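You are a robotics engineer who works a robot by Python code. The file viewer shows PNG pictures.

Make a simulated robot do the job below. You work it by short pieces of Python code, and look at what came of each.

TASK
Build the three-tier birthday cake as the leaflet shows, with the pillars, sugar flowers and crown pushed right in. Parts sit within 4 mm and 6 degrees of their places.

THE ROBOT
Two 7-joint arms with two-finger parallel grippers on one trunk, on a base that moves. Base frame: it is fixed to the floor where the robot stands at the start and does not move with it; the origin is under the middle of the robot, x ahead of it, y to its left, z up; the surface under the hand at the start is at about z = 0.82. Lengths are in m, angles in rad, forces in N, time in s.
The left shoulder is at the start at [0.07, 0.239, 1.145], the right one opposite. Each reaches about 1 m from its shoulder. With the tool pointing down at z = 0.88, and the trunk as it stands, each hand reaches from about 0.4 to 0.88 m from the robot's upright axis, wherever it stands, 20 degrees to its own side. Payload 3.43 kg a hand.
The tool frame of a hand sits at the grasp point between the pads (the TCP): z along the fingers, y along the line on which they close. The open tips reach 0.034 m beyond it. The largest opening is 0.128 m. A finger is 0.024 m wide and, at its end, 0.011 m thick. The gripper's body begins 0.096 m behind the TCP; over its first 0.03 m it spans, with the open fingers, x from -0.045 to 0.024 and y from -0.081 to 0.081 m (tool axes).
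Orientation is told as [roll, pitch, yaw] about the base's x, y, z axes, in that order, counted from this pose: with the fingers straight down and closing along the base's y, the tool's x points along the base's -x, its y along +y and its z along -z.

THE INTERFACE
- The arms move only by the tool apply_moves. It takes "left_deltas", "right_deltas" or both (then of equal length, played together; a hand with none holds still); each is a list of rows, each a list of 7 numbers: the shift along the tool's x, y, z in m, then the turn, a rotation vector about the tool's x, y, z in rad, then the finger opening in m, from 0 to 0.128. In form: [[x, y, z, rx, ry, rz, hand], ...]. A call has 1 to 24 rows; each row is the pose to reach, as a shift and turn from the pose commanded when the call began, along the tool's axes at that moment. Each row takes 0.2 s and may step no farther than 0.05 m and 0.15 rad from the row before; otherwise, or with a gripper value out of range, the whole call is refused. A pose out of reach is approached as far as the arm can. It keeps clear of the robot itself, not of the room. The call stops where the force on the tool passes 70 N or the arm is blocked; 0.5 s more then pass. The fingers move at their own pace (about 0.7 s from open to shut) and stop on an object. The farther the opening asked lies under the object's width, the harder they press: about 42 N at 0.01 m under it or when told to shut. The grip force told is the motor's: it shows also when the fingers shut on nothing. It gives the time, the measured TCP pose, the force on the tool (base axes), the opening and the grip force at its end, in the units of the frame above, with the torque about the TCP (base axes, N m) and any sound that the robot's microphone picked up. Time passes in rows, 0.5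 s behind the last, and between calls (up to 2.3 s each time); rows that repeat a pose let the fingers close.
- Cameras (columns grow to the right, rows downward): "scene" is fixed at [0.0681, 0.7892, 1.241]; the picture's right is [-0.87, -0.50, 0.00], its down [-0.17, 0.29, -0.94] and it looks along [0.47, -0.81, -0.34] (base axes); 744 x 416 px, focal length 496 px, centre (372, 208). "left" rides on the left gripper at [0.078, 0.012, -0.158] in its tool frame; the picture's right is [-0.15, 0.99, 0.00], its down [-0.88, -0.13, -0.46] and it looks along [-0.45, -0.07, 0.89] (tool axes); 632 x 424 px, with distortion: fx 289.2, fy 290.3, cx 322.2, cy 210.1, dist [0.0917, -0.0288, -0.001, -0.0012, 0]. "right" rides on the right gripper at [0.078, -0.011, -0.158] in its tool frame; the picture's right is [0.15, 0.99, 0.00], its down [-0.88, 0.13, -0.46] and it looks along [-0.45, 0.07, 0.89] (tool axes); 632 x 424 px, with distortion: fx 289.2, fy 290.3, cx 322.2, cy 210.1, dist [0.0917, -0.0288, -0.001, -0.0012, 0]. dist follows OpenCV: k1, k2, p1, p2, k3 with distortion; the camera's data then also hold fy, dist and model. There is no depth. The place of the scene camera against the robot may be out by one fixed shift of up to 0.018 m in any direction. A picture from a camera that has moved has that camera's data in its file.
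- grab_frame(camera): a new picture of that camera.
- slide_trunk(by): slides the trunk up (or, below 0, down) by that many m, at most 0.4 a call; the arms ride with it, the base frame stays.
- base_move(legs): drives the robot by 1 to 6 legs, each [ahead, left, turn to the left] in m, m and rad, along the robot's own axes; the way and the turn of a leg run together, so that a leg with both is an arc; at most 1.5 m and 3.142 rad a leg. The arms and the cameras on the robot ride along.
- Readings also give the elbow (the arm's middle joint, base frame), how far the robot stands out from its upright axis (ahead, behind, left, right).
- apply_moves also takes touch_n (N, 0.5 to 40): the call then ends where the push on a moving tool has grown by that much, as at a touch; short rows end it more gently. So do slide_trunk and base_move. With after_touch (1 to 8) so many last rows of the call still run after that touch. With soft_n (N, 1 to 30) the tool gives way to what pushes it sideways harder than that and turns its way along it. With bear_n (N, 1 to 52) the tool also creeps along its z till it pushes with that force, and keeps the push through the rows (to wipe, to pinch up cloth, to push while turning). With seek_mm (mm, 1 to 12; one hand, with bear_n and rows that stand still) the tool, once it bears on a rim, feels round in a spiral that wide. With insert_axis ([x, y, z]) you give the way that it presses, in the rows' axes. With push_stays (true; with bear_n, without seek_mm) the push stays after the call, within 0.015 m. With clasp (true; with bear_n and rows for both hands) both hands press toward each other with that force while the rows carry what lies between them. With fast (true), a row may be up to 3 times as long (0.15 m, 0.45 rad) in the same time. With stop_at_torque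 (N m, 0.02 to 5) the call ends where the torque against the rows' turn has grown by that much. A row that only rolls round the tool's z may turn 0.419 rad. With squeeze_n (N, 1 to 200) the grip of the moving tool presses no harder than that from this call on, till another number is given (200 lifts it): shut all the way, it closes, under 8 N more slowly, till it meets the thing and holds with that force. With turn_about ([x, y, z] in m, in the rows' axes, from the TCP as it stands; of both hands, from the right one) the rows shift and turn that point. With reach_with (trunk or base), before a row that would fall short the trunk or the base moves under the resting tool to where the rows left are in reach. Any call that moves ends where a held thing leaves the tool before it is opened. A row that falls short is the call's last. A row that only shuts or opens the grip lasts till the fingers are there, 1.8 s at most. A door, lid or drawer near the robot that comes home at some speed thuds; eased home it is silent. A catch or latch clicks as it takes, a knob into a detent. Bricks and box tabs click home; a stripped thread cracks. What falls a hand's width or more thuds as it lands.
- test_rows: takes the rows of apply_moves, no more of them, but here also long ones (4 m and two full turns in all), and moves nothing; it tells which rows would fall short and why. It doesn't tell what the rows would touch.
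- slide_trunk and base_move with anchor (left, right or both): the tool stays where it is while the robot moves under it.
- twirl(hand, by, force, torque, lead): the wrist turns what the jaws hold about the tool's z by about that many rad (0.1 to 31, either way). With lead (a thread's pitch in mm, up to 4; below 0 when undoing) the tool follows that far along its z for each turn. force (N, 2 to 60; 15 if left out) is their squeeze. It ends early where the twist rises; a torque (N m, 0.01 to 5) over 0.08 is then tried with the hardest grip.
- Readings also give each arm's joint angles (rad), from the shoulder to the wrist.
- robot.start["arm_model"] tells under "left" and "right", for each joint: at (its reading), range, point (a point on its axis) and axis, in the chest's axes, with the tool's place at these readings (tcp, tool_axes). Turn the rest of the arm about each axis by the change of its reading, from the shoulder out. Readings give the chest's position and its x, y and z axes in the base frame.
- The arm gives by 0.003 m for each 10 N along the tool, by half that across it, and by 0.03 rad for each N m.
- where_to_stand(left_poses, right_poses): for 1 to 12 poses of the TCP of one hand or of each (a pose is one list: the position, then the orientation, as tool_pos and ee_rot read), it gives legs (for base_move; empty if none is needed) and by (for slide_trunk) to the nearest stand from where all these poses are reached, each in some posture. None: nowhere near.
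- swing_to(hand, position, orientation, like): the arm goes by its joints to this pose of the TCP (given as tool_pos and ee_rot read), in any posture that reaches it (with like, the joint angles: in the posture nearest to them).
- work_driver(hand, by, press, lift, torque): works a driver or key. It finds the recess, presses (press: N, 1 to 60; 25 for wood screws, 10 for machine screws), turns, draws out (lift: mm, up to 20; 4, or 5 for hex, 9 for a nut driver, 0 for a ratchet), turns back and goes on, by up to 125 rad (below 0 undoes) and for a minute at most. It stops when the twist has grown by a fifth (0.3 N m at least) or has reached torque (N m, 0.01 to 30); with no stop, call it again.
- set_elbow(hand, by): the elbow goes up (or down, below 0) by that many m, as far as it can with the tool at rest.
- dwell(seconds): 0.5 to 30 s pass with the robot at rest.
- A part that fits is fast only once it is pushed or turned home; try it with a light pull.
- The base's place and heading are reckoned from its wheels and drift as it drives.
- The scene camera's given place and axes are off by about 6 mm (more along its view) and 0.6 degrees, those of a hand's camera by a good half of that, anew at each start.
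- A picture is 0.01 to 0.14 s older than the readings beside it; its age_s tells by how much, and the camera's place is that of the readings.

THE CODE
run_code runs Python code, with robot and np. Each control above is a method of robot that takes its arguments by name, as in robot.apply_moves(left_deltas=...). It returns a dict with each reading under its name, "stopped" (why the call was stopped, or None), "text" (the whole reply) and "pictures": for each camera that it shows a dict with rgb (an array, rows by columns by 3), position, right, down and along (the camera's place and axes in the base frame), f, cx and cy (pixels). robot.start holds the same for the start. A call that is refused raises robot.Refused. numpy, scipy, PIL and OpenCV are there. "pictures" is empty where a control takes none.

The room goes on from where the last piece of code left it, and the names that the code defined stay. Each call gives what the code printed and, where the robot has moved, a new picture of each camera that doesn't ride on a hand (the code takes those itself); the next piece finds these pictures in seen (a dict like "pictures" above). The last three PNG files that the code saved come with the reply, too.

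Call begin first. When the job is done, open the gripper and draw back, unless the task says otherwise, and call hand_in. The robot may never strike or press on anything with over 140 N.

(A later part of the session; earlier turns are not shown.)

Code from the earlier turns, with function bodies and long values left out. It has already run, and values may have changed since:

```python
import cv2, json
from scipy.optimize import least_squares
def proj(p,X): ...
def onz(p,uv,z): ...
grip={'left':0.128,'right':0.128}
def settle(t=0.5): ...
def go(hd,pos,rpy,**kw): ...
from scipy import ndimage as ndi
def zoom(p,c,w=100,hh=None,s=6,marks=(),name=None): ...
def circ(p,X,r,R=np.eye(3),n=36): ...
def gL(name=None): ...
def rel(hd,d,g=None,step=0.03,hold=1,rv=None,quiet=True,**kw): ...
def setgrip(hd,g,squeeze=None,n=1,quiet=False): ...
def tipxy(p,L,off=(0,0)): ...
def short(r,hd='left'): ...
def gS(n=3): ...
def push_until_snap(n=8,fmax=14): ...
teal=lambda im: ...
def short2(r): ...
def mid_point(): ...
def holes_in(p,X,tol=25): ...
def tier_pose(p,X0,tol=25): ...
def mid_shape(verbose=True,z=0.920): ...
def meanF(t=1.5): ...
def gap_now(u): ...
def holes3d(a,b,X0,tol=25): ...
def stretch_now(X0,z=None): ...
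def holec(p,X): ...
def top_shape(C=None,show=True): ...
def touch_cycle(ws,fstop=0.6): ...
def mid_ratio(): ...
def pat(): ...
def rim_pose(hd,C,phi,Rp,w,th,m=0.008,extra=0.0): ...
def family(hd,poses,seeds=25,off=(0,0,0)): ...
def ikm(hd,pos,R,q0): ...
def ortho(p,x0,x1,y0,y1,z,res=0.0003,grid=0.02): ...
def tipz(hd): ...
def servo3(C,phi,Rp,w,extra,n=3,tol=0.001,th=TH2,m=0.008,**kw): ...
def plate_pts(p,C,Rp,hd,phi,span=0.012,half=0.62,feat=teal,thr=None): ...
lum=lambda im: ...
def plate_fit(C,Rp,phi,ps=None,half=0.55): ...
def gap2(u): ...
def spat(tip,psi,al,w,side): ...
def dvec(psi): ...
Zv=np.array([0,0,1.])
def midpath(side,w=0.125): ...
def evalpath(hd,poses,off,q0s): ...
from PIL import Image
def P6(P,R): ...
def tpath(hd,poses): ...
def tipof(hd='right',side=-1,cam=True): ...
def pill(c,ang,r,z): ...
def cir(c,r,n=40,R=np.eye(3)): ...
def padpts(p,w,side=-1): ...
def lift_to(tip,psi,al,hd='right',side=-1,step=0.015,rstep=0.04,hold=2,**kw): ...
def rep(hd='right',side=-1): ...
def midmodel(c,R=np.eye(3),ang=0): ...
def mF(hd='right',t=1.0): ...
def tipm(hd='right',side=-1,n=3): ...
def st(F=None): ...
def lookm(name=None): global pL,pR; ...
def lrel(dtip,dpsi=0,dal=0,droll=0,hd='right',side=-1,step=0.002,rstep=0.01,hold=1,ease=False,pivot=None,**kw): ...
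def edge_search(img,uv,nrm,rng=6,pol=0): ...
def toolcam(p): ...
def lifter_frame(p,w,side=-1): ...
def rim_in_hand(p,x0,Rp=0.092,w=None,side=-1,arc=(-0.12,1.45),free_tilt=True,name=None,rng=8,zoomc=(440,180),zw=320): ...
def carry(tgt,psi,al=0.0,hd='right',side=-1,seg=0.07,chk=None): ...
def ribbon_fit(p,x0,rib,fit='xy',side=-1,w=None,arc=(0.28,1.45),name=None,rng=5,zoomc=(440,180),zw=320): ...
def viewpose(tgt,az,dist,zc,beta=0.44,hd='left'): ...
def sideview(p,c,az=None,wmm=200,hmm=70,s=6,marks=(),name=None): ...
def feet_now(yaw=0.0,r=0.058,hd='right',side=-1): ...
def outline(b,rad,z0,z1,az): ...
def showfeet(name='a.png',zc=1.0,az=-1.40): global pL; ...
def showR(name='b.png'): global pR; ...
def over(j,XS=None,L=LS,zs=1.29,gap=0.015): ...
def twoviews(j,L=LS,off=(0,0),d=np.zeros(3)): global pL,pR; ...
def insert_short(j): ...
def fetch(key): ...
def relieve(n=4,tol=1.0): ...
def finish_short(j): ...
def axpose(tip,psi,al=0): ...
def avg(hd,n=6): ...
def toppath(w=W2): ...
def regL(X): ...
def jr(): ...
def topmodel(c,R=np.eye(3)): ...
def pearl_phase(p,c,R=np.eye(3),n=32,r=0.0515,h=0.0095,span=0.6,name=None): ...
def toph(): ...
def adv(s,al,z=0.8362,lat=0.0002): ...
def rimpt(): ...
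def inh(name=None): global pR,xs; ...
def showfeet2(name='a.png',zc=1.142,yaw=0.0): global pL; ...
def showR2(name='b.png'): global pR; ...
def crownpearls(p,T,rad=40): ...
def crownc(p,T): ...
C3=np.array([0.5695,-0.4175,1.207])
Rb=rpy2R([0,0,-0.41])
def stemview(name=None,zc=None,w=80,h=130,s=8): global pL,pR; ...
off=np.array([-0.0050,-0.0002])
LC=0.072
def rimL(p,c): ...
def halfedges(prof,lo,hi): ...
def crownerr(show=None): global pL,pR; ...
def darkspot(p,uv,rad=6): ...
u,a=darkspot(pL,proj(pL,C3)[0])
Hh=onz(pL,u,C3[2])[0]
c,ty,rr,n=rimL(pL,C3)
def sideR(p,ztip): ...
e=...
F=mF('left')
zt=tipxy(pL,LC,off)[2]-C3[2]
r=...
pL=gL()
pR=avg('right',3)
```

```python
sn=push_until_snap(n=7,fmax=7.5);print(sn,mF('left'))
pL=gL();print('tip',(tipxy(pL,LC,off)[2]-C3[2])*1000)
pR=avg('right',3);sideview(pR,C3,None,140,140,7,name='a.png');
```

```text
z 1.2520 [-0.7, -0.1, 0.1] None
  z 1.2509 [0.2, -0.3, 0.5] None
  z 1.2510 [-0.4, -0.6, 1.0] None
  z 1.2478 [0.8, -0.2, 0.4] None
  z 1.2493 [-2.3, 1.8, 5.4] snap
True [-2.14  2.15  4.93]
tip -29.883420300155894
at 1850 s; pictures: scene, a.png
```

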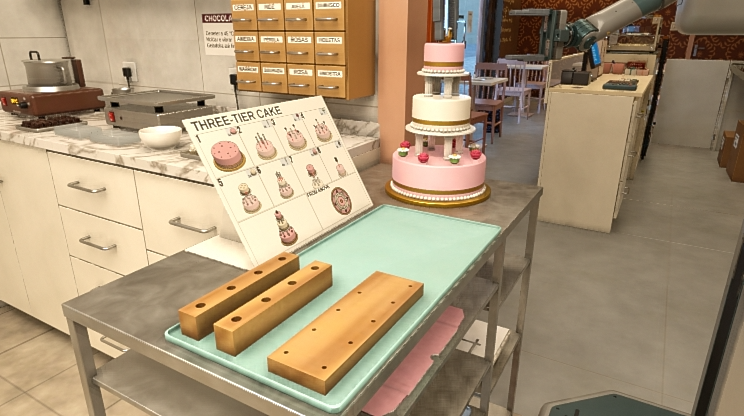

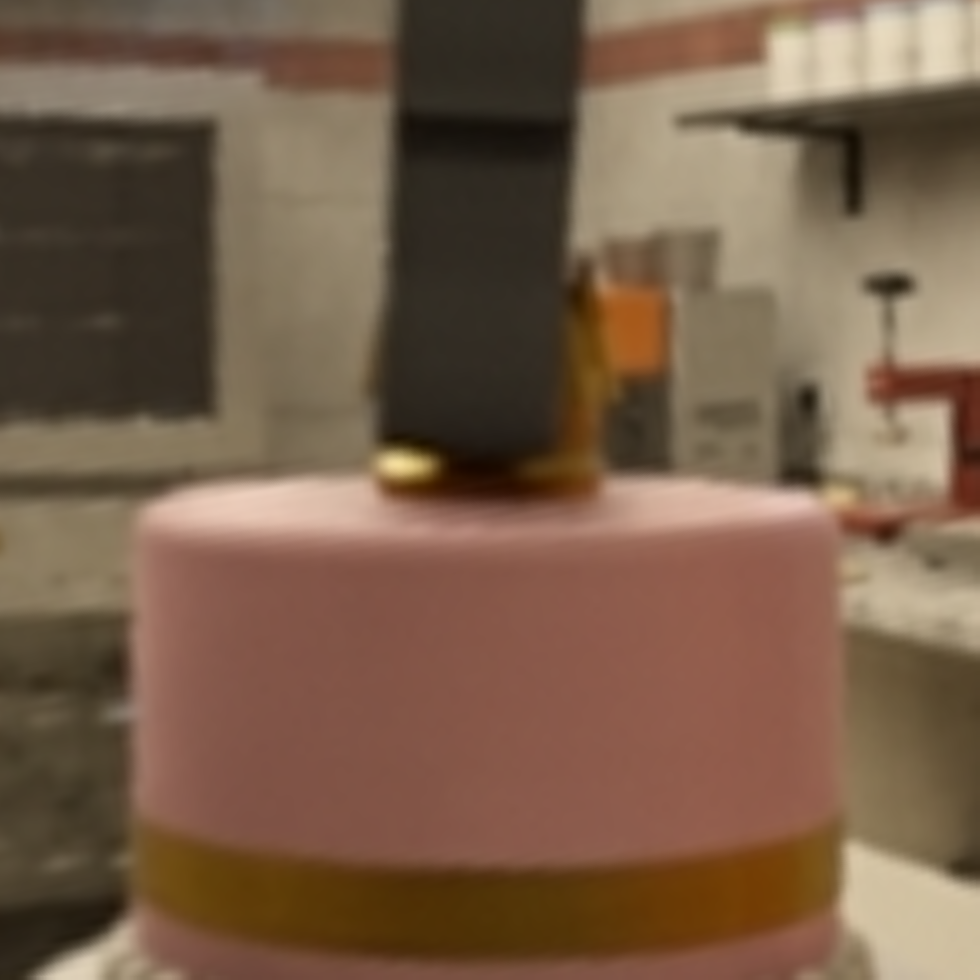

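```python
r=setgrip('left',0.07,quiet=True);short(r);print(r.get('heard'))
r=rel('left',[0,0,0.075],step=0.01,hold=2);short(r);print(r.get('heard'))
r=go('left',C3+np.array([0.055,-0.024,0.125]),Rb,quiet=True,g=0.116,hold=2,step=0.02)
pL=avg('left',3);zoom(pL,proj(pL,C3)[0]+[0,10],240,200,5,name='b.png')
pR=avg('right',4);sideview(pR,np.r_[C3[:2],1.06],None,320,420,3,name='a.png');
```

```text
z 1.2477 F [0.5, -0.6, 0.2] T [-0.02, 0.0, 0.0] w 0.0701 None []
None
  z 1.3200 F [-0.5, 1.2, 0.3] T [0.02, 0.01, 0.0] w 0.0701 None []
None
at 1855 s; pictures: scene, b.png, a.png
```

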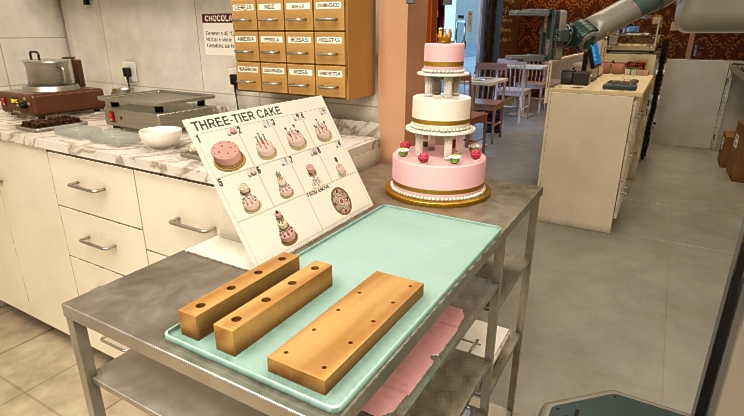

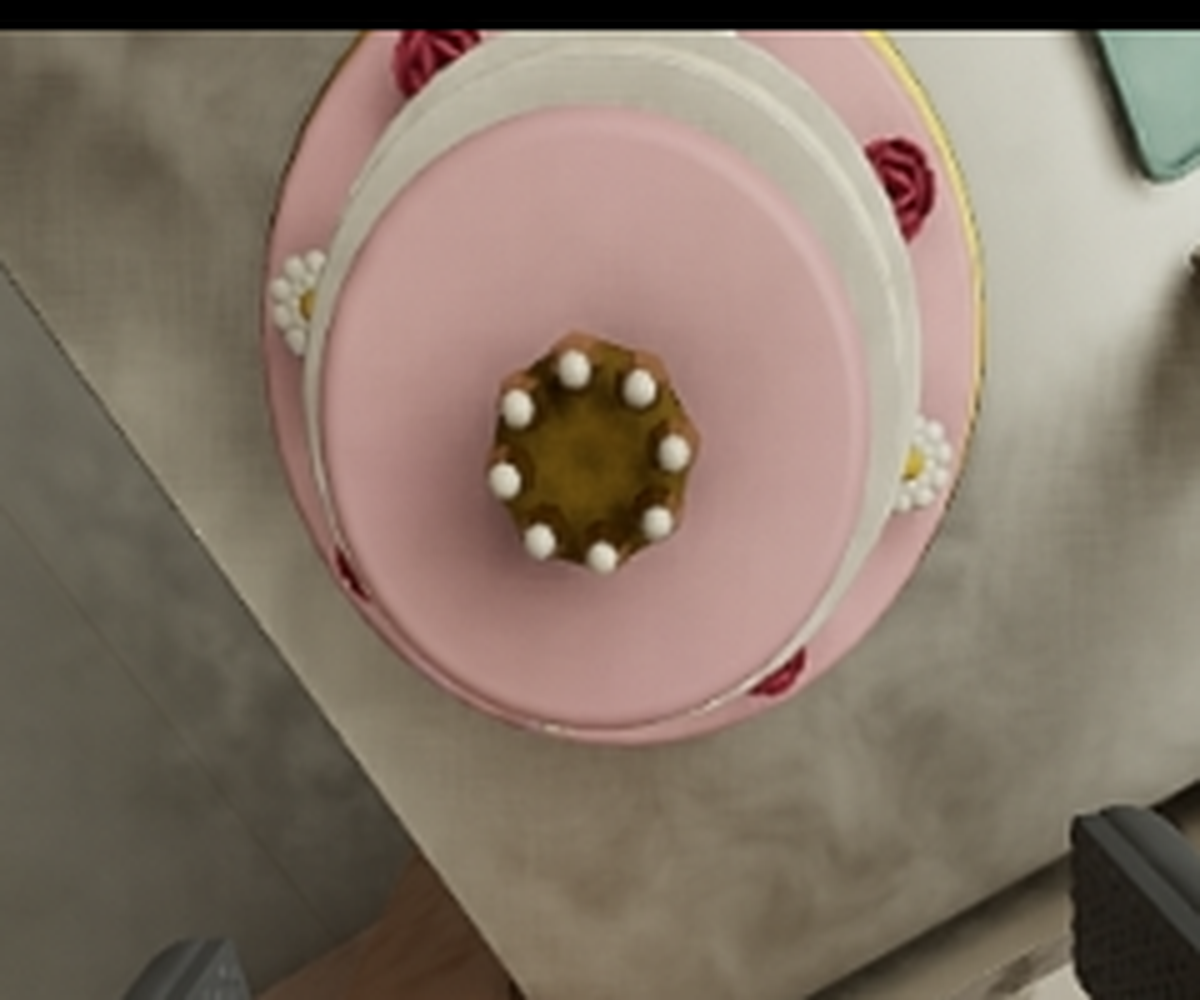

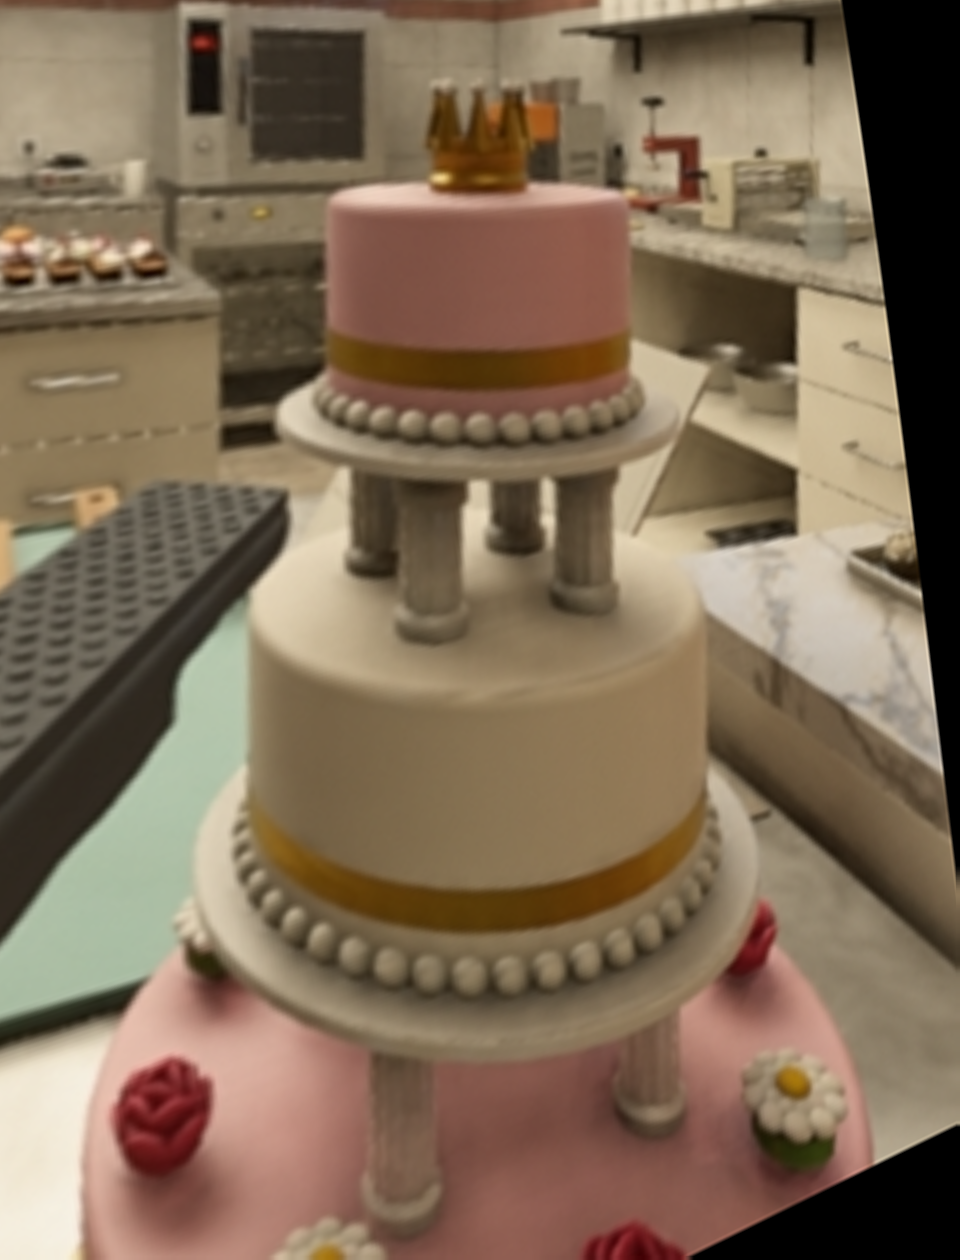

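```python
r=go('left',C3+np.array([0.01,-0.005,0.15]),Rb,quiet=True,hold=2,step=0.02)
p=avg('left',4);im=p['rgb'].astype(float)
def fitring(p,c,R0,th,rng=3):
    x=np.array([c[0],c[1],R0]);img=p['rgb'].astype(float)
    P=lambda x:np.c_[x[0]+x[2]*np.cos(th),x[1]+x[2]*np.sin(th),0*th+c[2]]
    for it in range(2):
        uv=proj(p,P(x));n=proj(p,P(x+[0,0,0.001]))-uv;n/=np.linalg.norm(n,axis=1)[:,None];e,sg=edge_search(img,uv,n,rng);g=sg>5
        s=least_squares(lambda x:np.r_[((proj(p,P(x))-e)*n).sum(1)[g]/0.3,(x[2]-R0)/0.0003],x,x_scale=0.001,loss='soft_l1');x=s.x
    return np.round(x,4),int(g.sum()),round(float(np.median(abs(s.fun)))*0.3,2)
u,a=crownc(p,C3+Zv*0.033);print('crown pearls',onz(p,u,C3[2]+0.033),a)
a0=-0.41+np.pi
print('top tier',fitring(p,C3-Zv*0.004,0.0495,a0+np.r_[np.linspace(1.1,2.3,25),-np.linspace(1.1,2.3,25)]))
print('bottom tier',fitring(p,np.r_[C3[:2],0.916],0.1245,a0+np.r_[np.linspace(0.7,1.6,25),-np.linspace(0.7,1.6,25)]))
go('left',[0.53,-0.15,1.34],[0,0,-0.6],quiet=True,step=0.03)
r=go('left',[0.56,0.0,1.13],[0,-0.5,0.0],quiet=True,step=0.03,hold=2);p=avg('left',3)
Image.fromarray(p['rgb'][::-1,::-1]).resize((1580,1060),Image.LANCZOS).save('b.png')
go('left',[0.47,0.05,1.2],[0,0,-1.2],quiet=True,step=0.03)
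P5,R5=viewpose(C3,-1.30,0.42,0.975,beta=0.44);Pv=P5+np.array([-0.01,0.05,0.12])
print(tpath('left',[(Pv,R5),(P5,R5)]))
go('left',Pv,R5,quiet=True,step=0.02,rstep=0.06);r=go('left',P5,R5,quiet=True,step=0.015,hold=2);print(r['left_joint angles'])
p=avg('left',4);sideview(p,np.r_[C3[:2],0.97],None,300,170,5,name='a.png');
```

```text
crown pearls [[ 0.5698 -0.4179  1.24  ]] (9, np.float64(13.7), 10.29)
top tier (array([ 0.5698, -0.4175,  0.0489]), 50, 0.1)
bottom tier (array([ 0.5706, -0.4174,  0.125 ]), 50, 0.48)
every row is in reach
[0.744, 0.871, -1.375, 1.709, 2.25, -0.387, -1.44]
at 1872 s; pictures: scene, b.png, a.png
```

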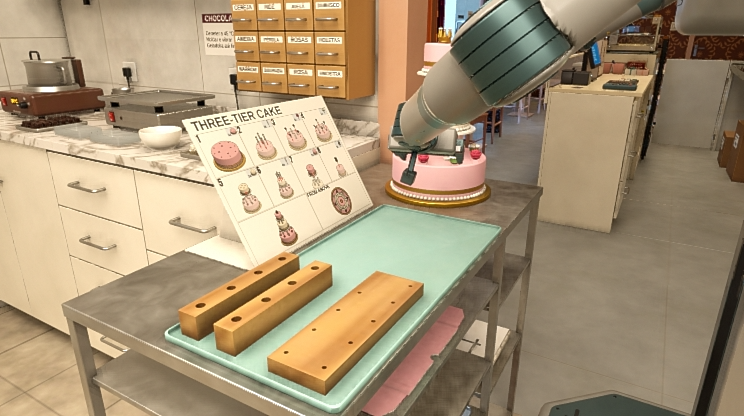

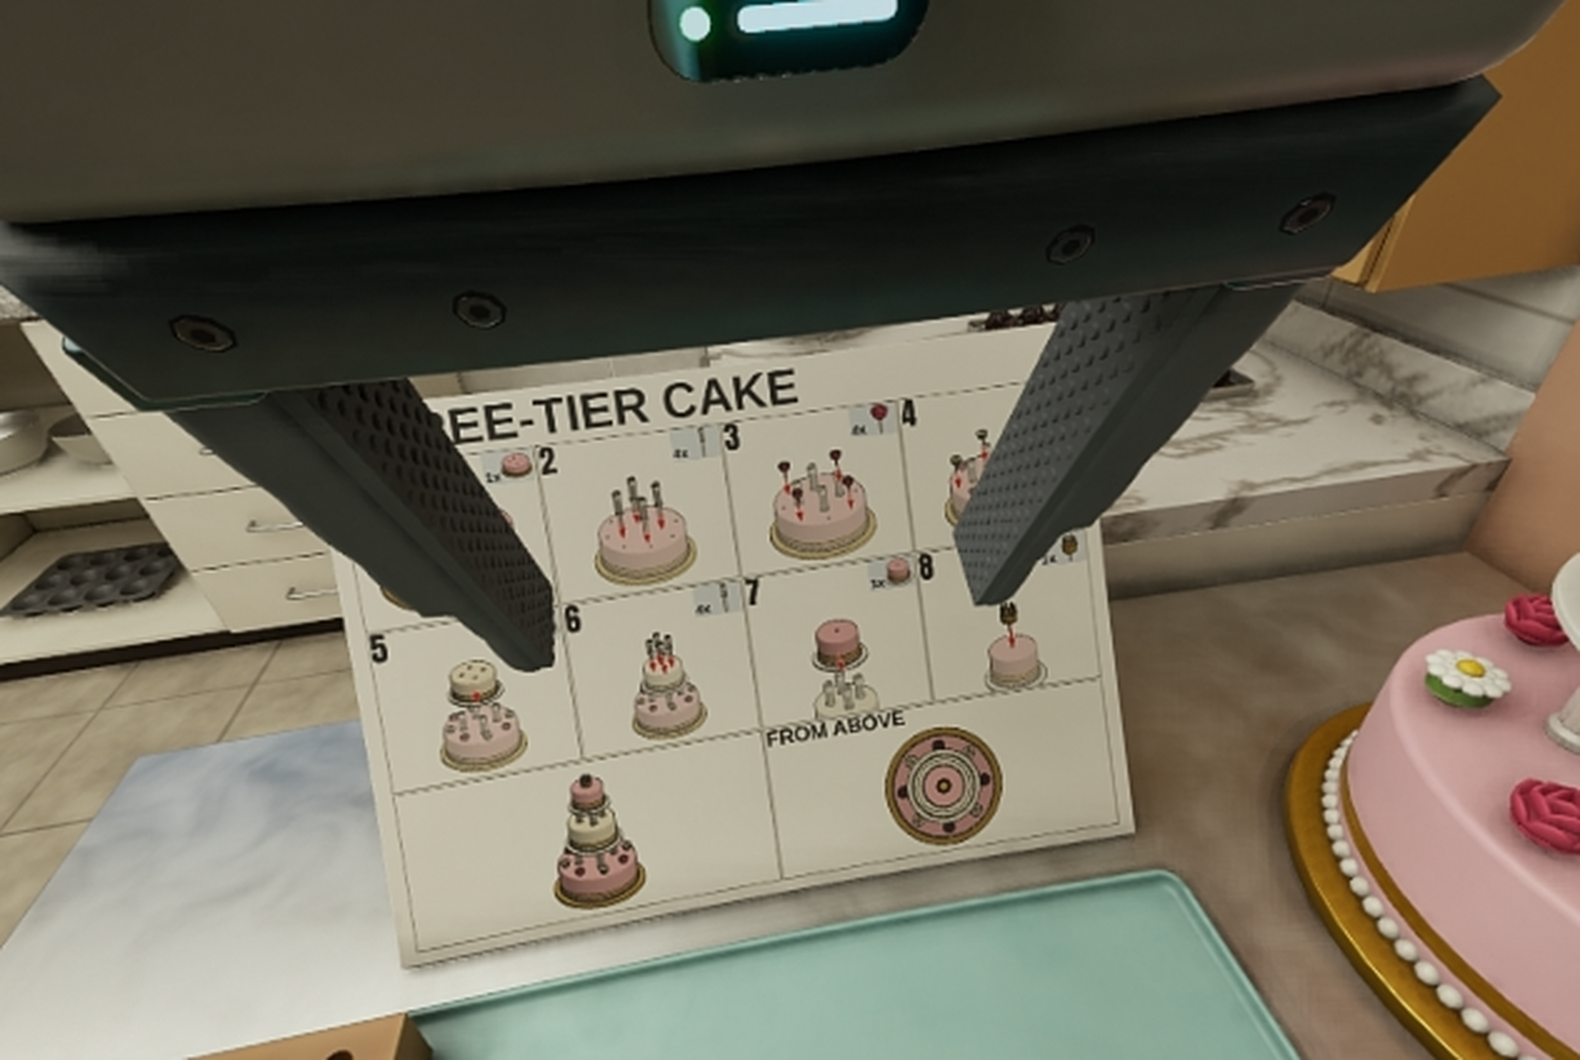

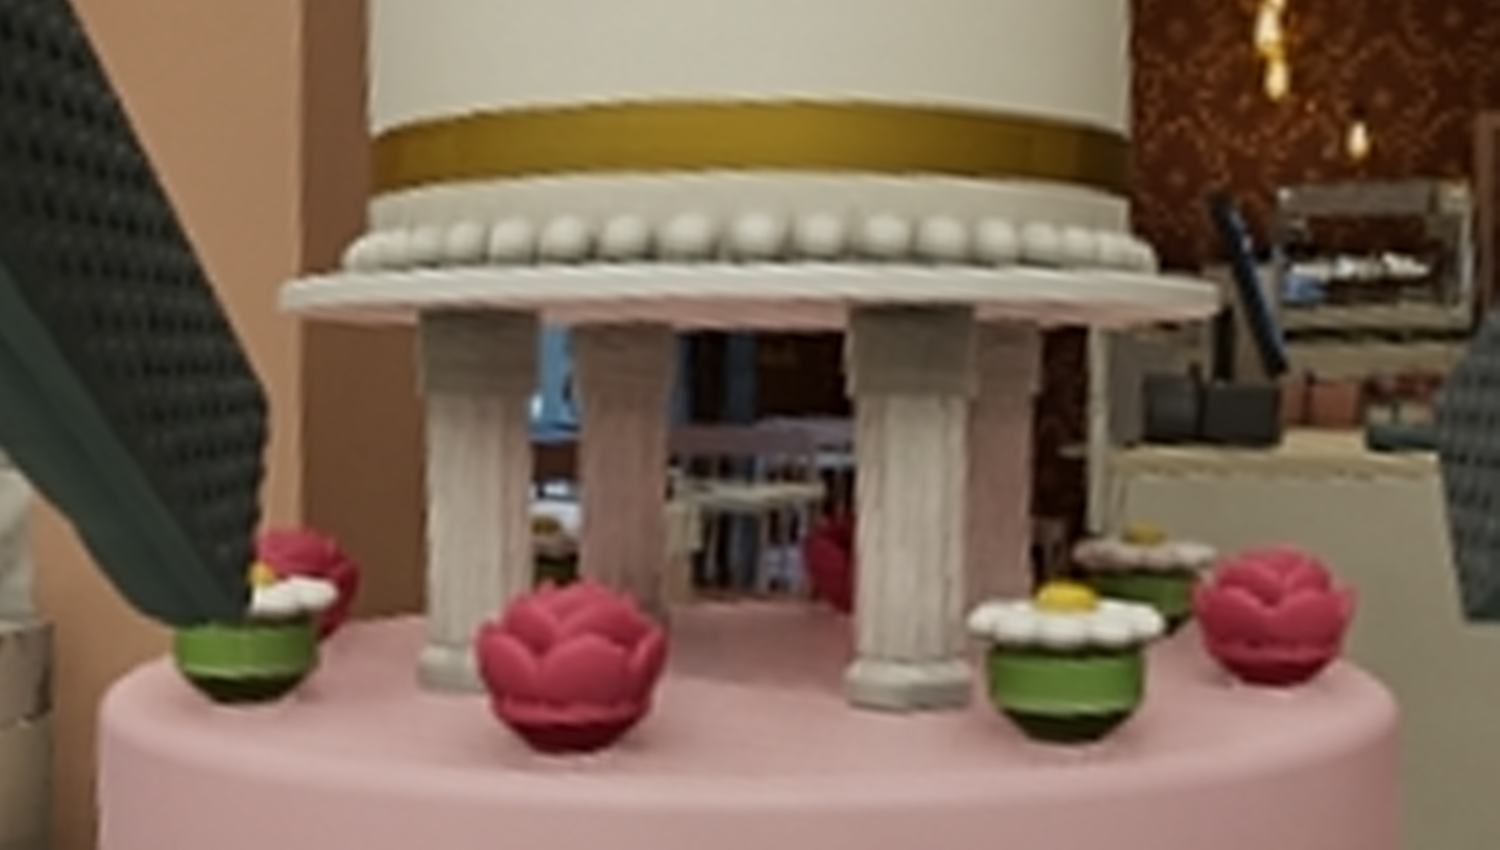

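```python
go('left',Pv,R5,quiet=True,step=0.02)
r=go('left',[0.44,0.22,1.25],[0,0,-1.2],quiet=True,step=0.03,rstep=0.08);print(r['stopped'],r['left_tool_pos'],r['left_width'])
W=0.12;grip['right']=W
r=lift_to([0.39,-0.69,1.16],1.0,0,step=0.02);print(r['stopped'],r['right_tool_pos'],r['right_width'])
r=settle(4.0);print(r.get('heard'),r['left_mean force'],r['right_mean force'])
pS=gS(5);zoom(pS,(440,118),170,210,5,name='a.png')
pR=avg('right',3);Image.fromarray(np.rot90(pR['rgb'],-1)).resize((848,1264),Image.LANCZOS).save('b.png')
```

```text
None [0.4417, 0.2205, 1.2485] 0.1159
None [0.3707, -0.7204, 1.2184] 0.1203
None [-0.1, -0.08, 0.01] [0.08, 0.08, -0.06]
at 1884 s; pictures: scene, a.png, b.png
```

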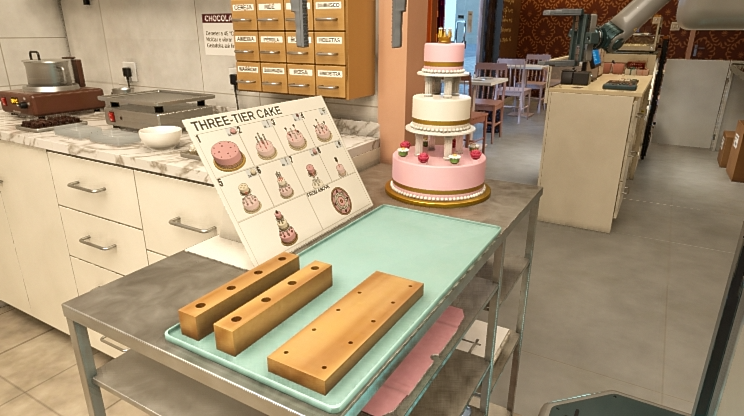

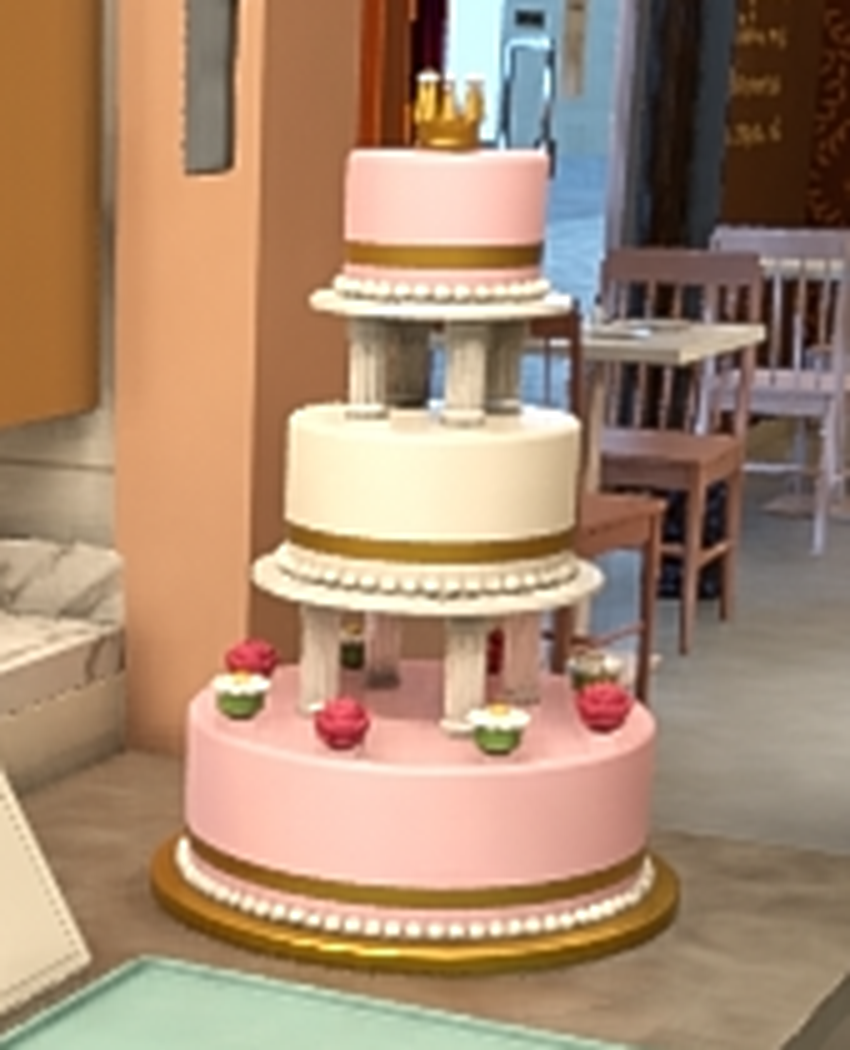

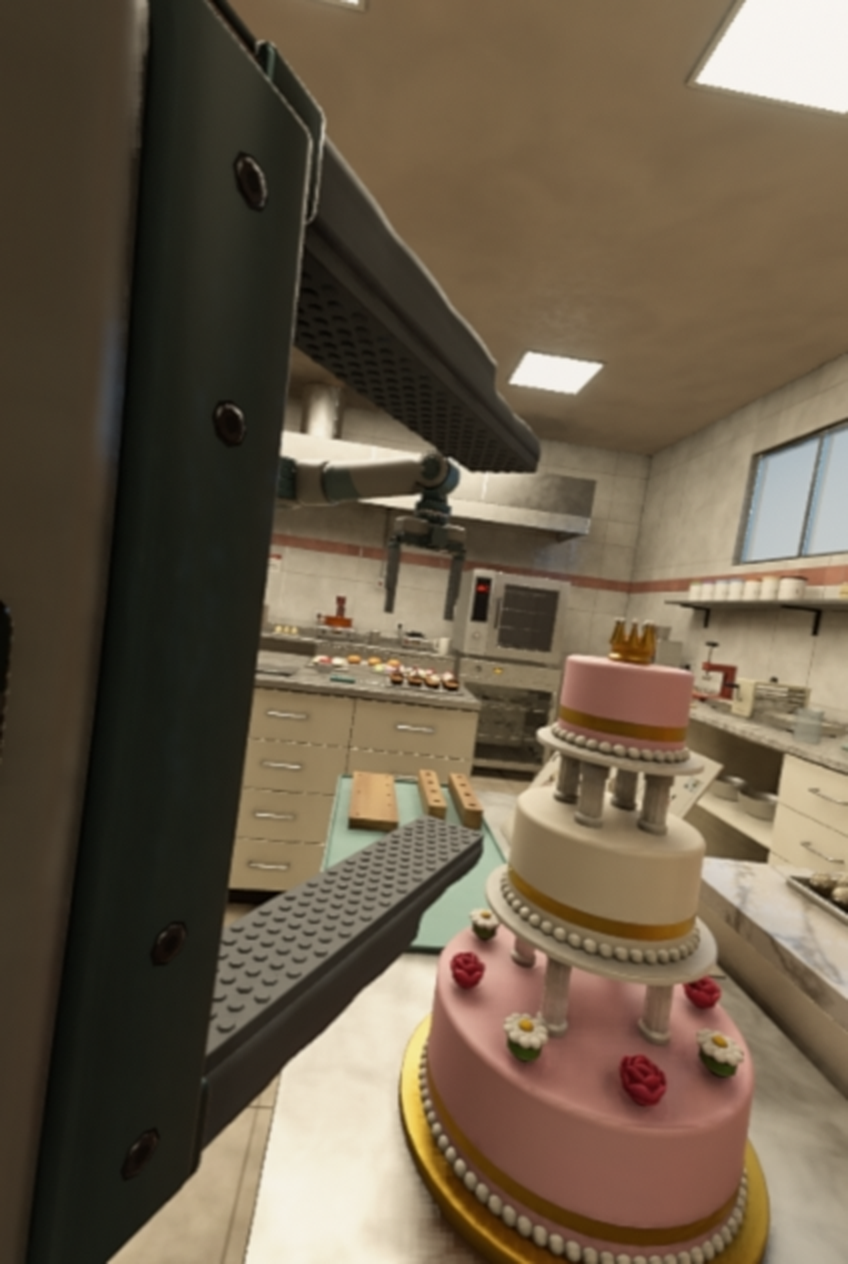

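Request:
hand_in()

```text
Handed in.
```

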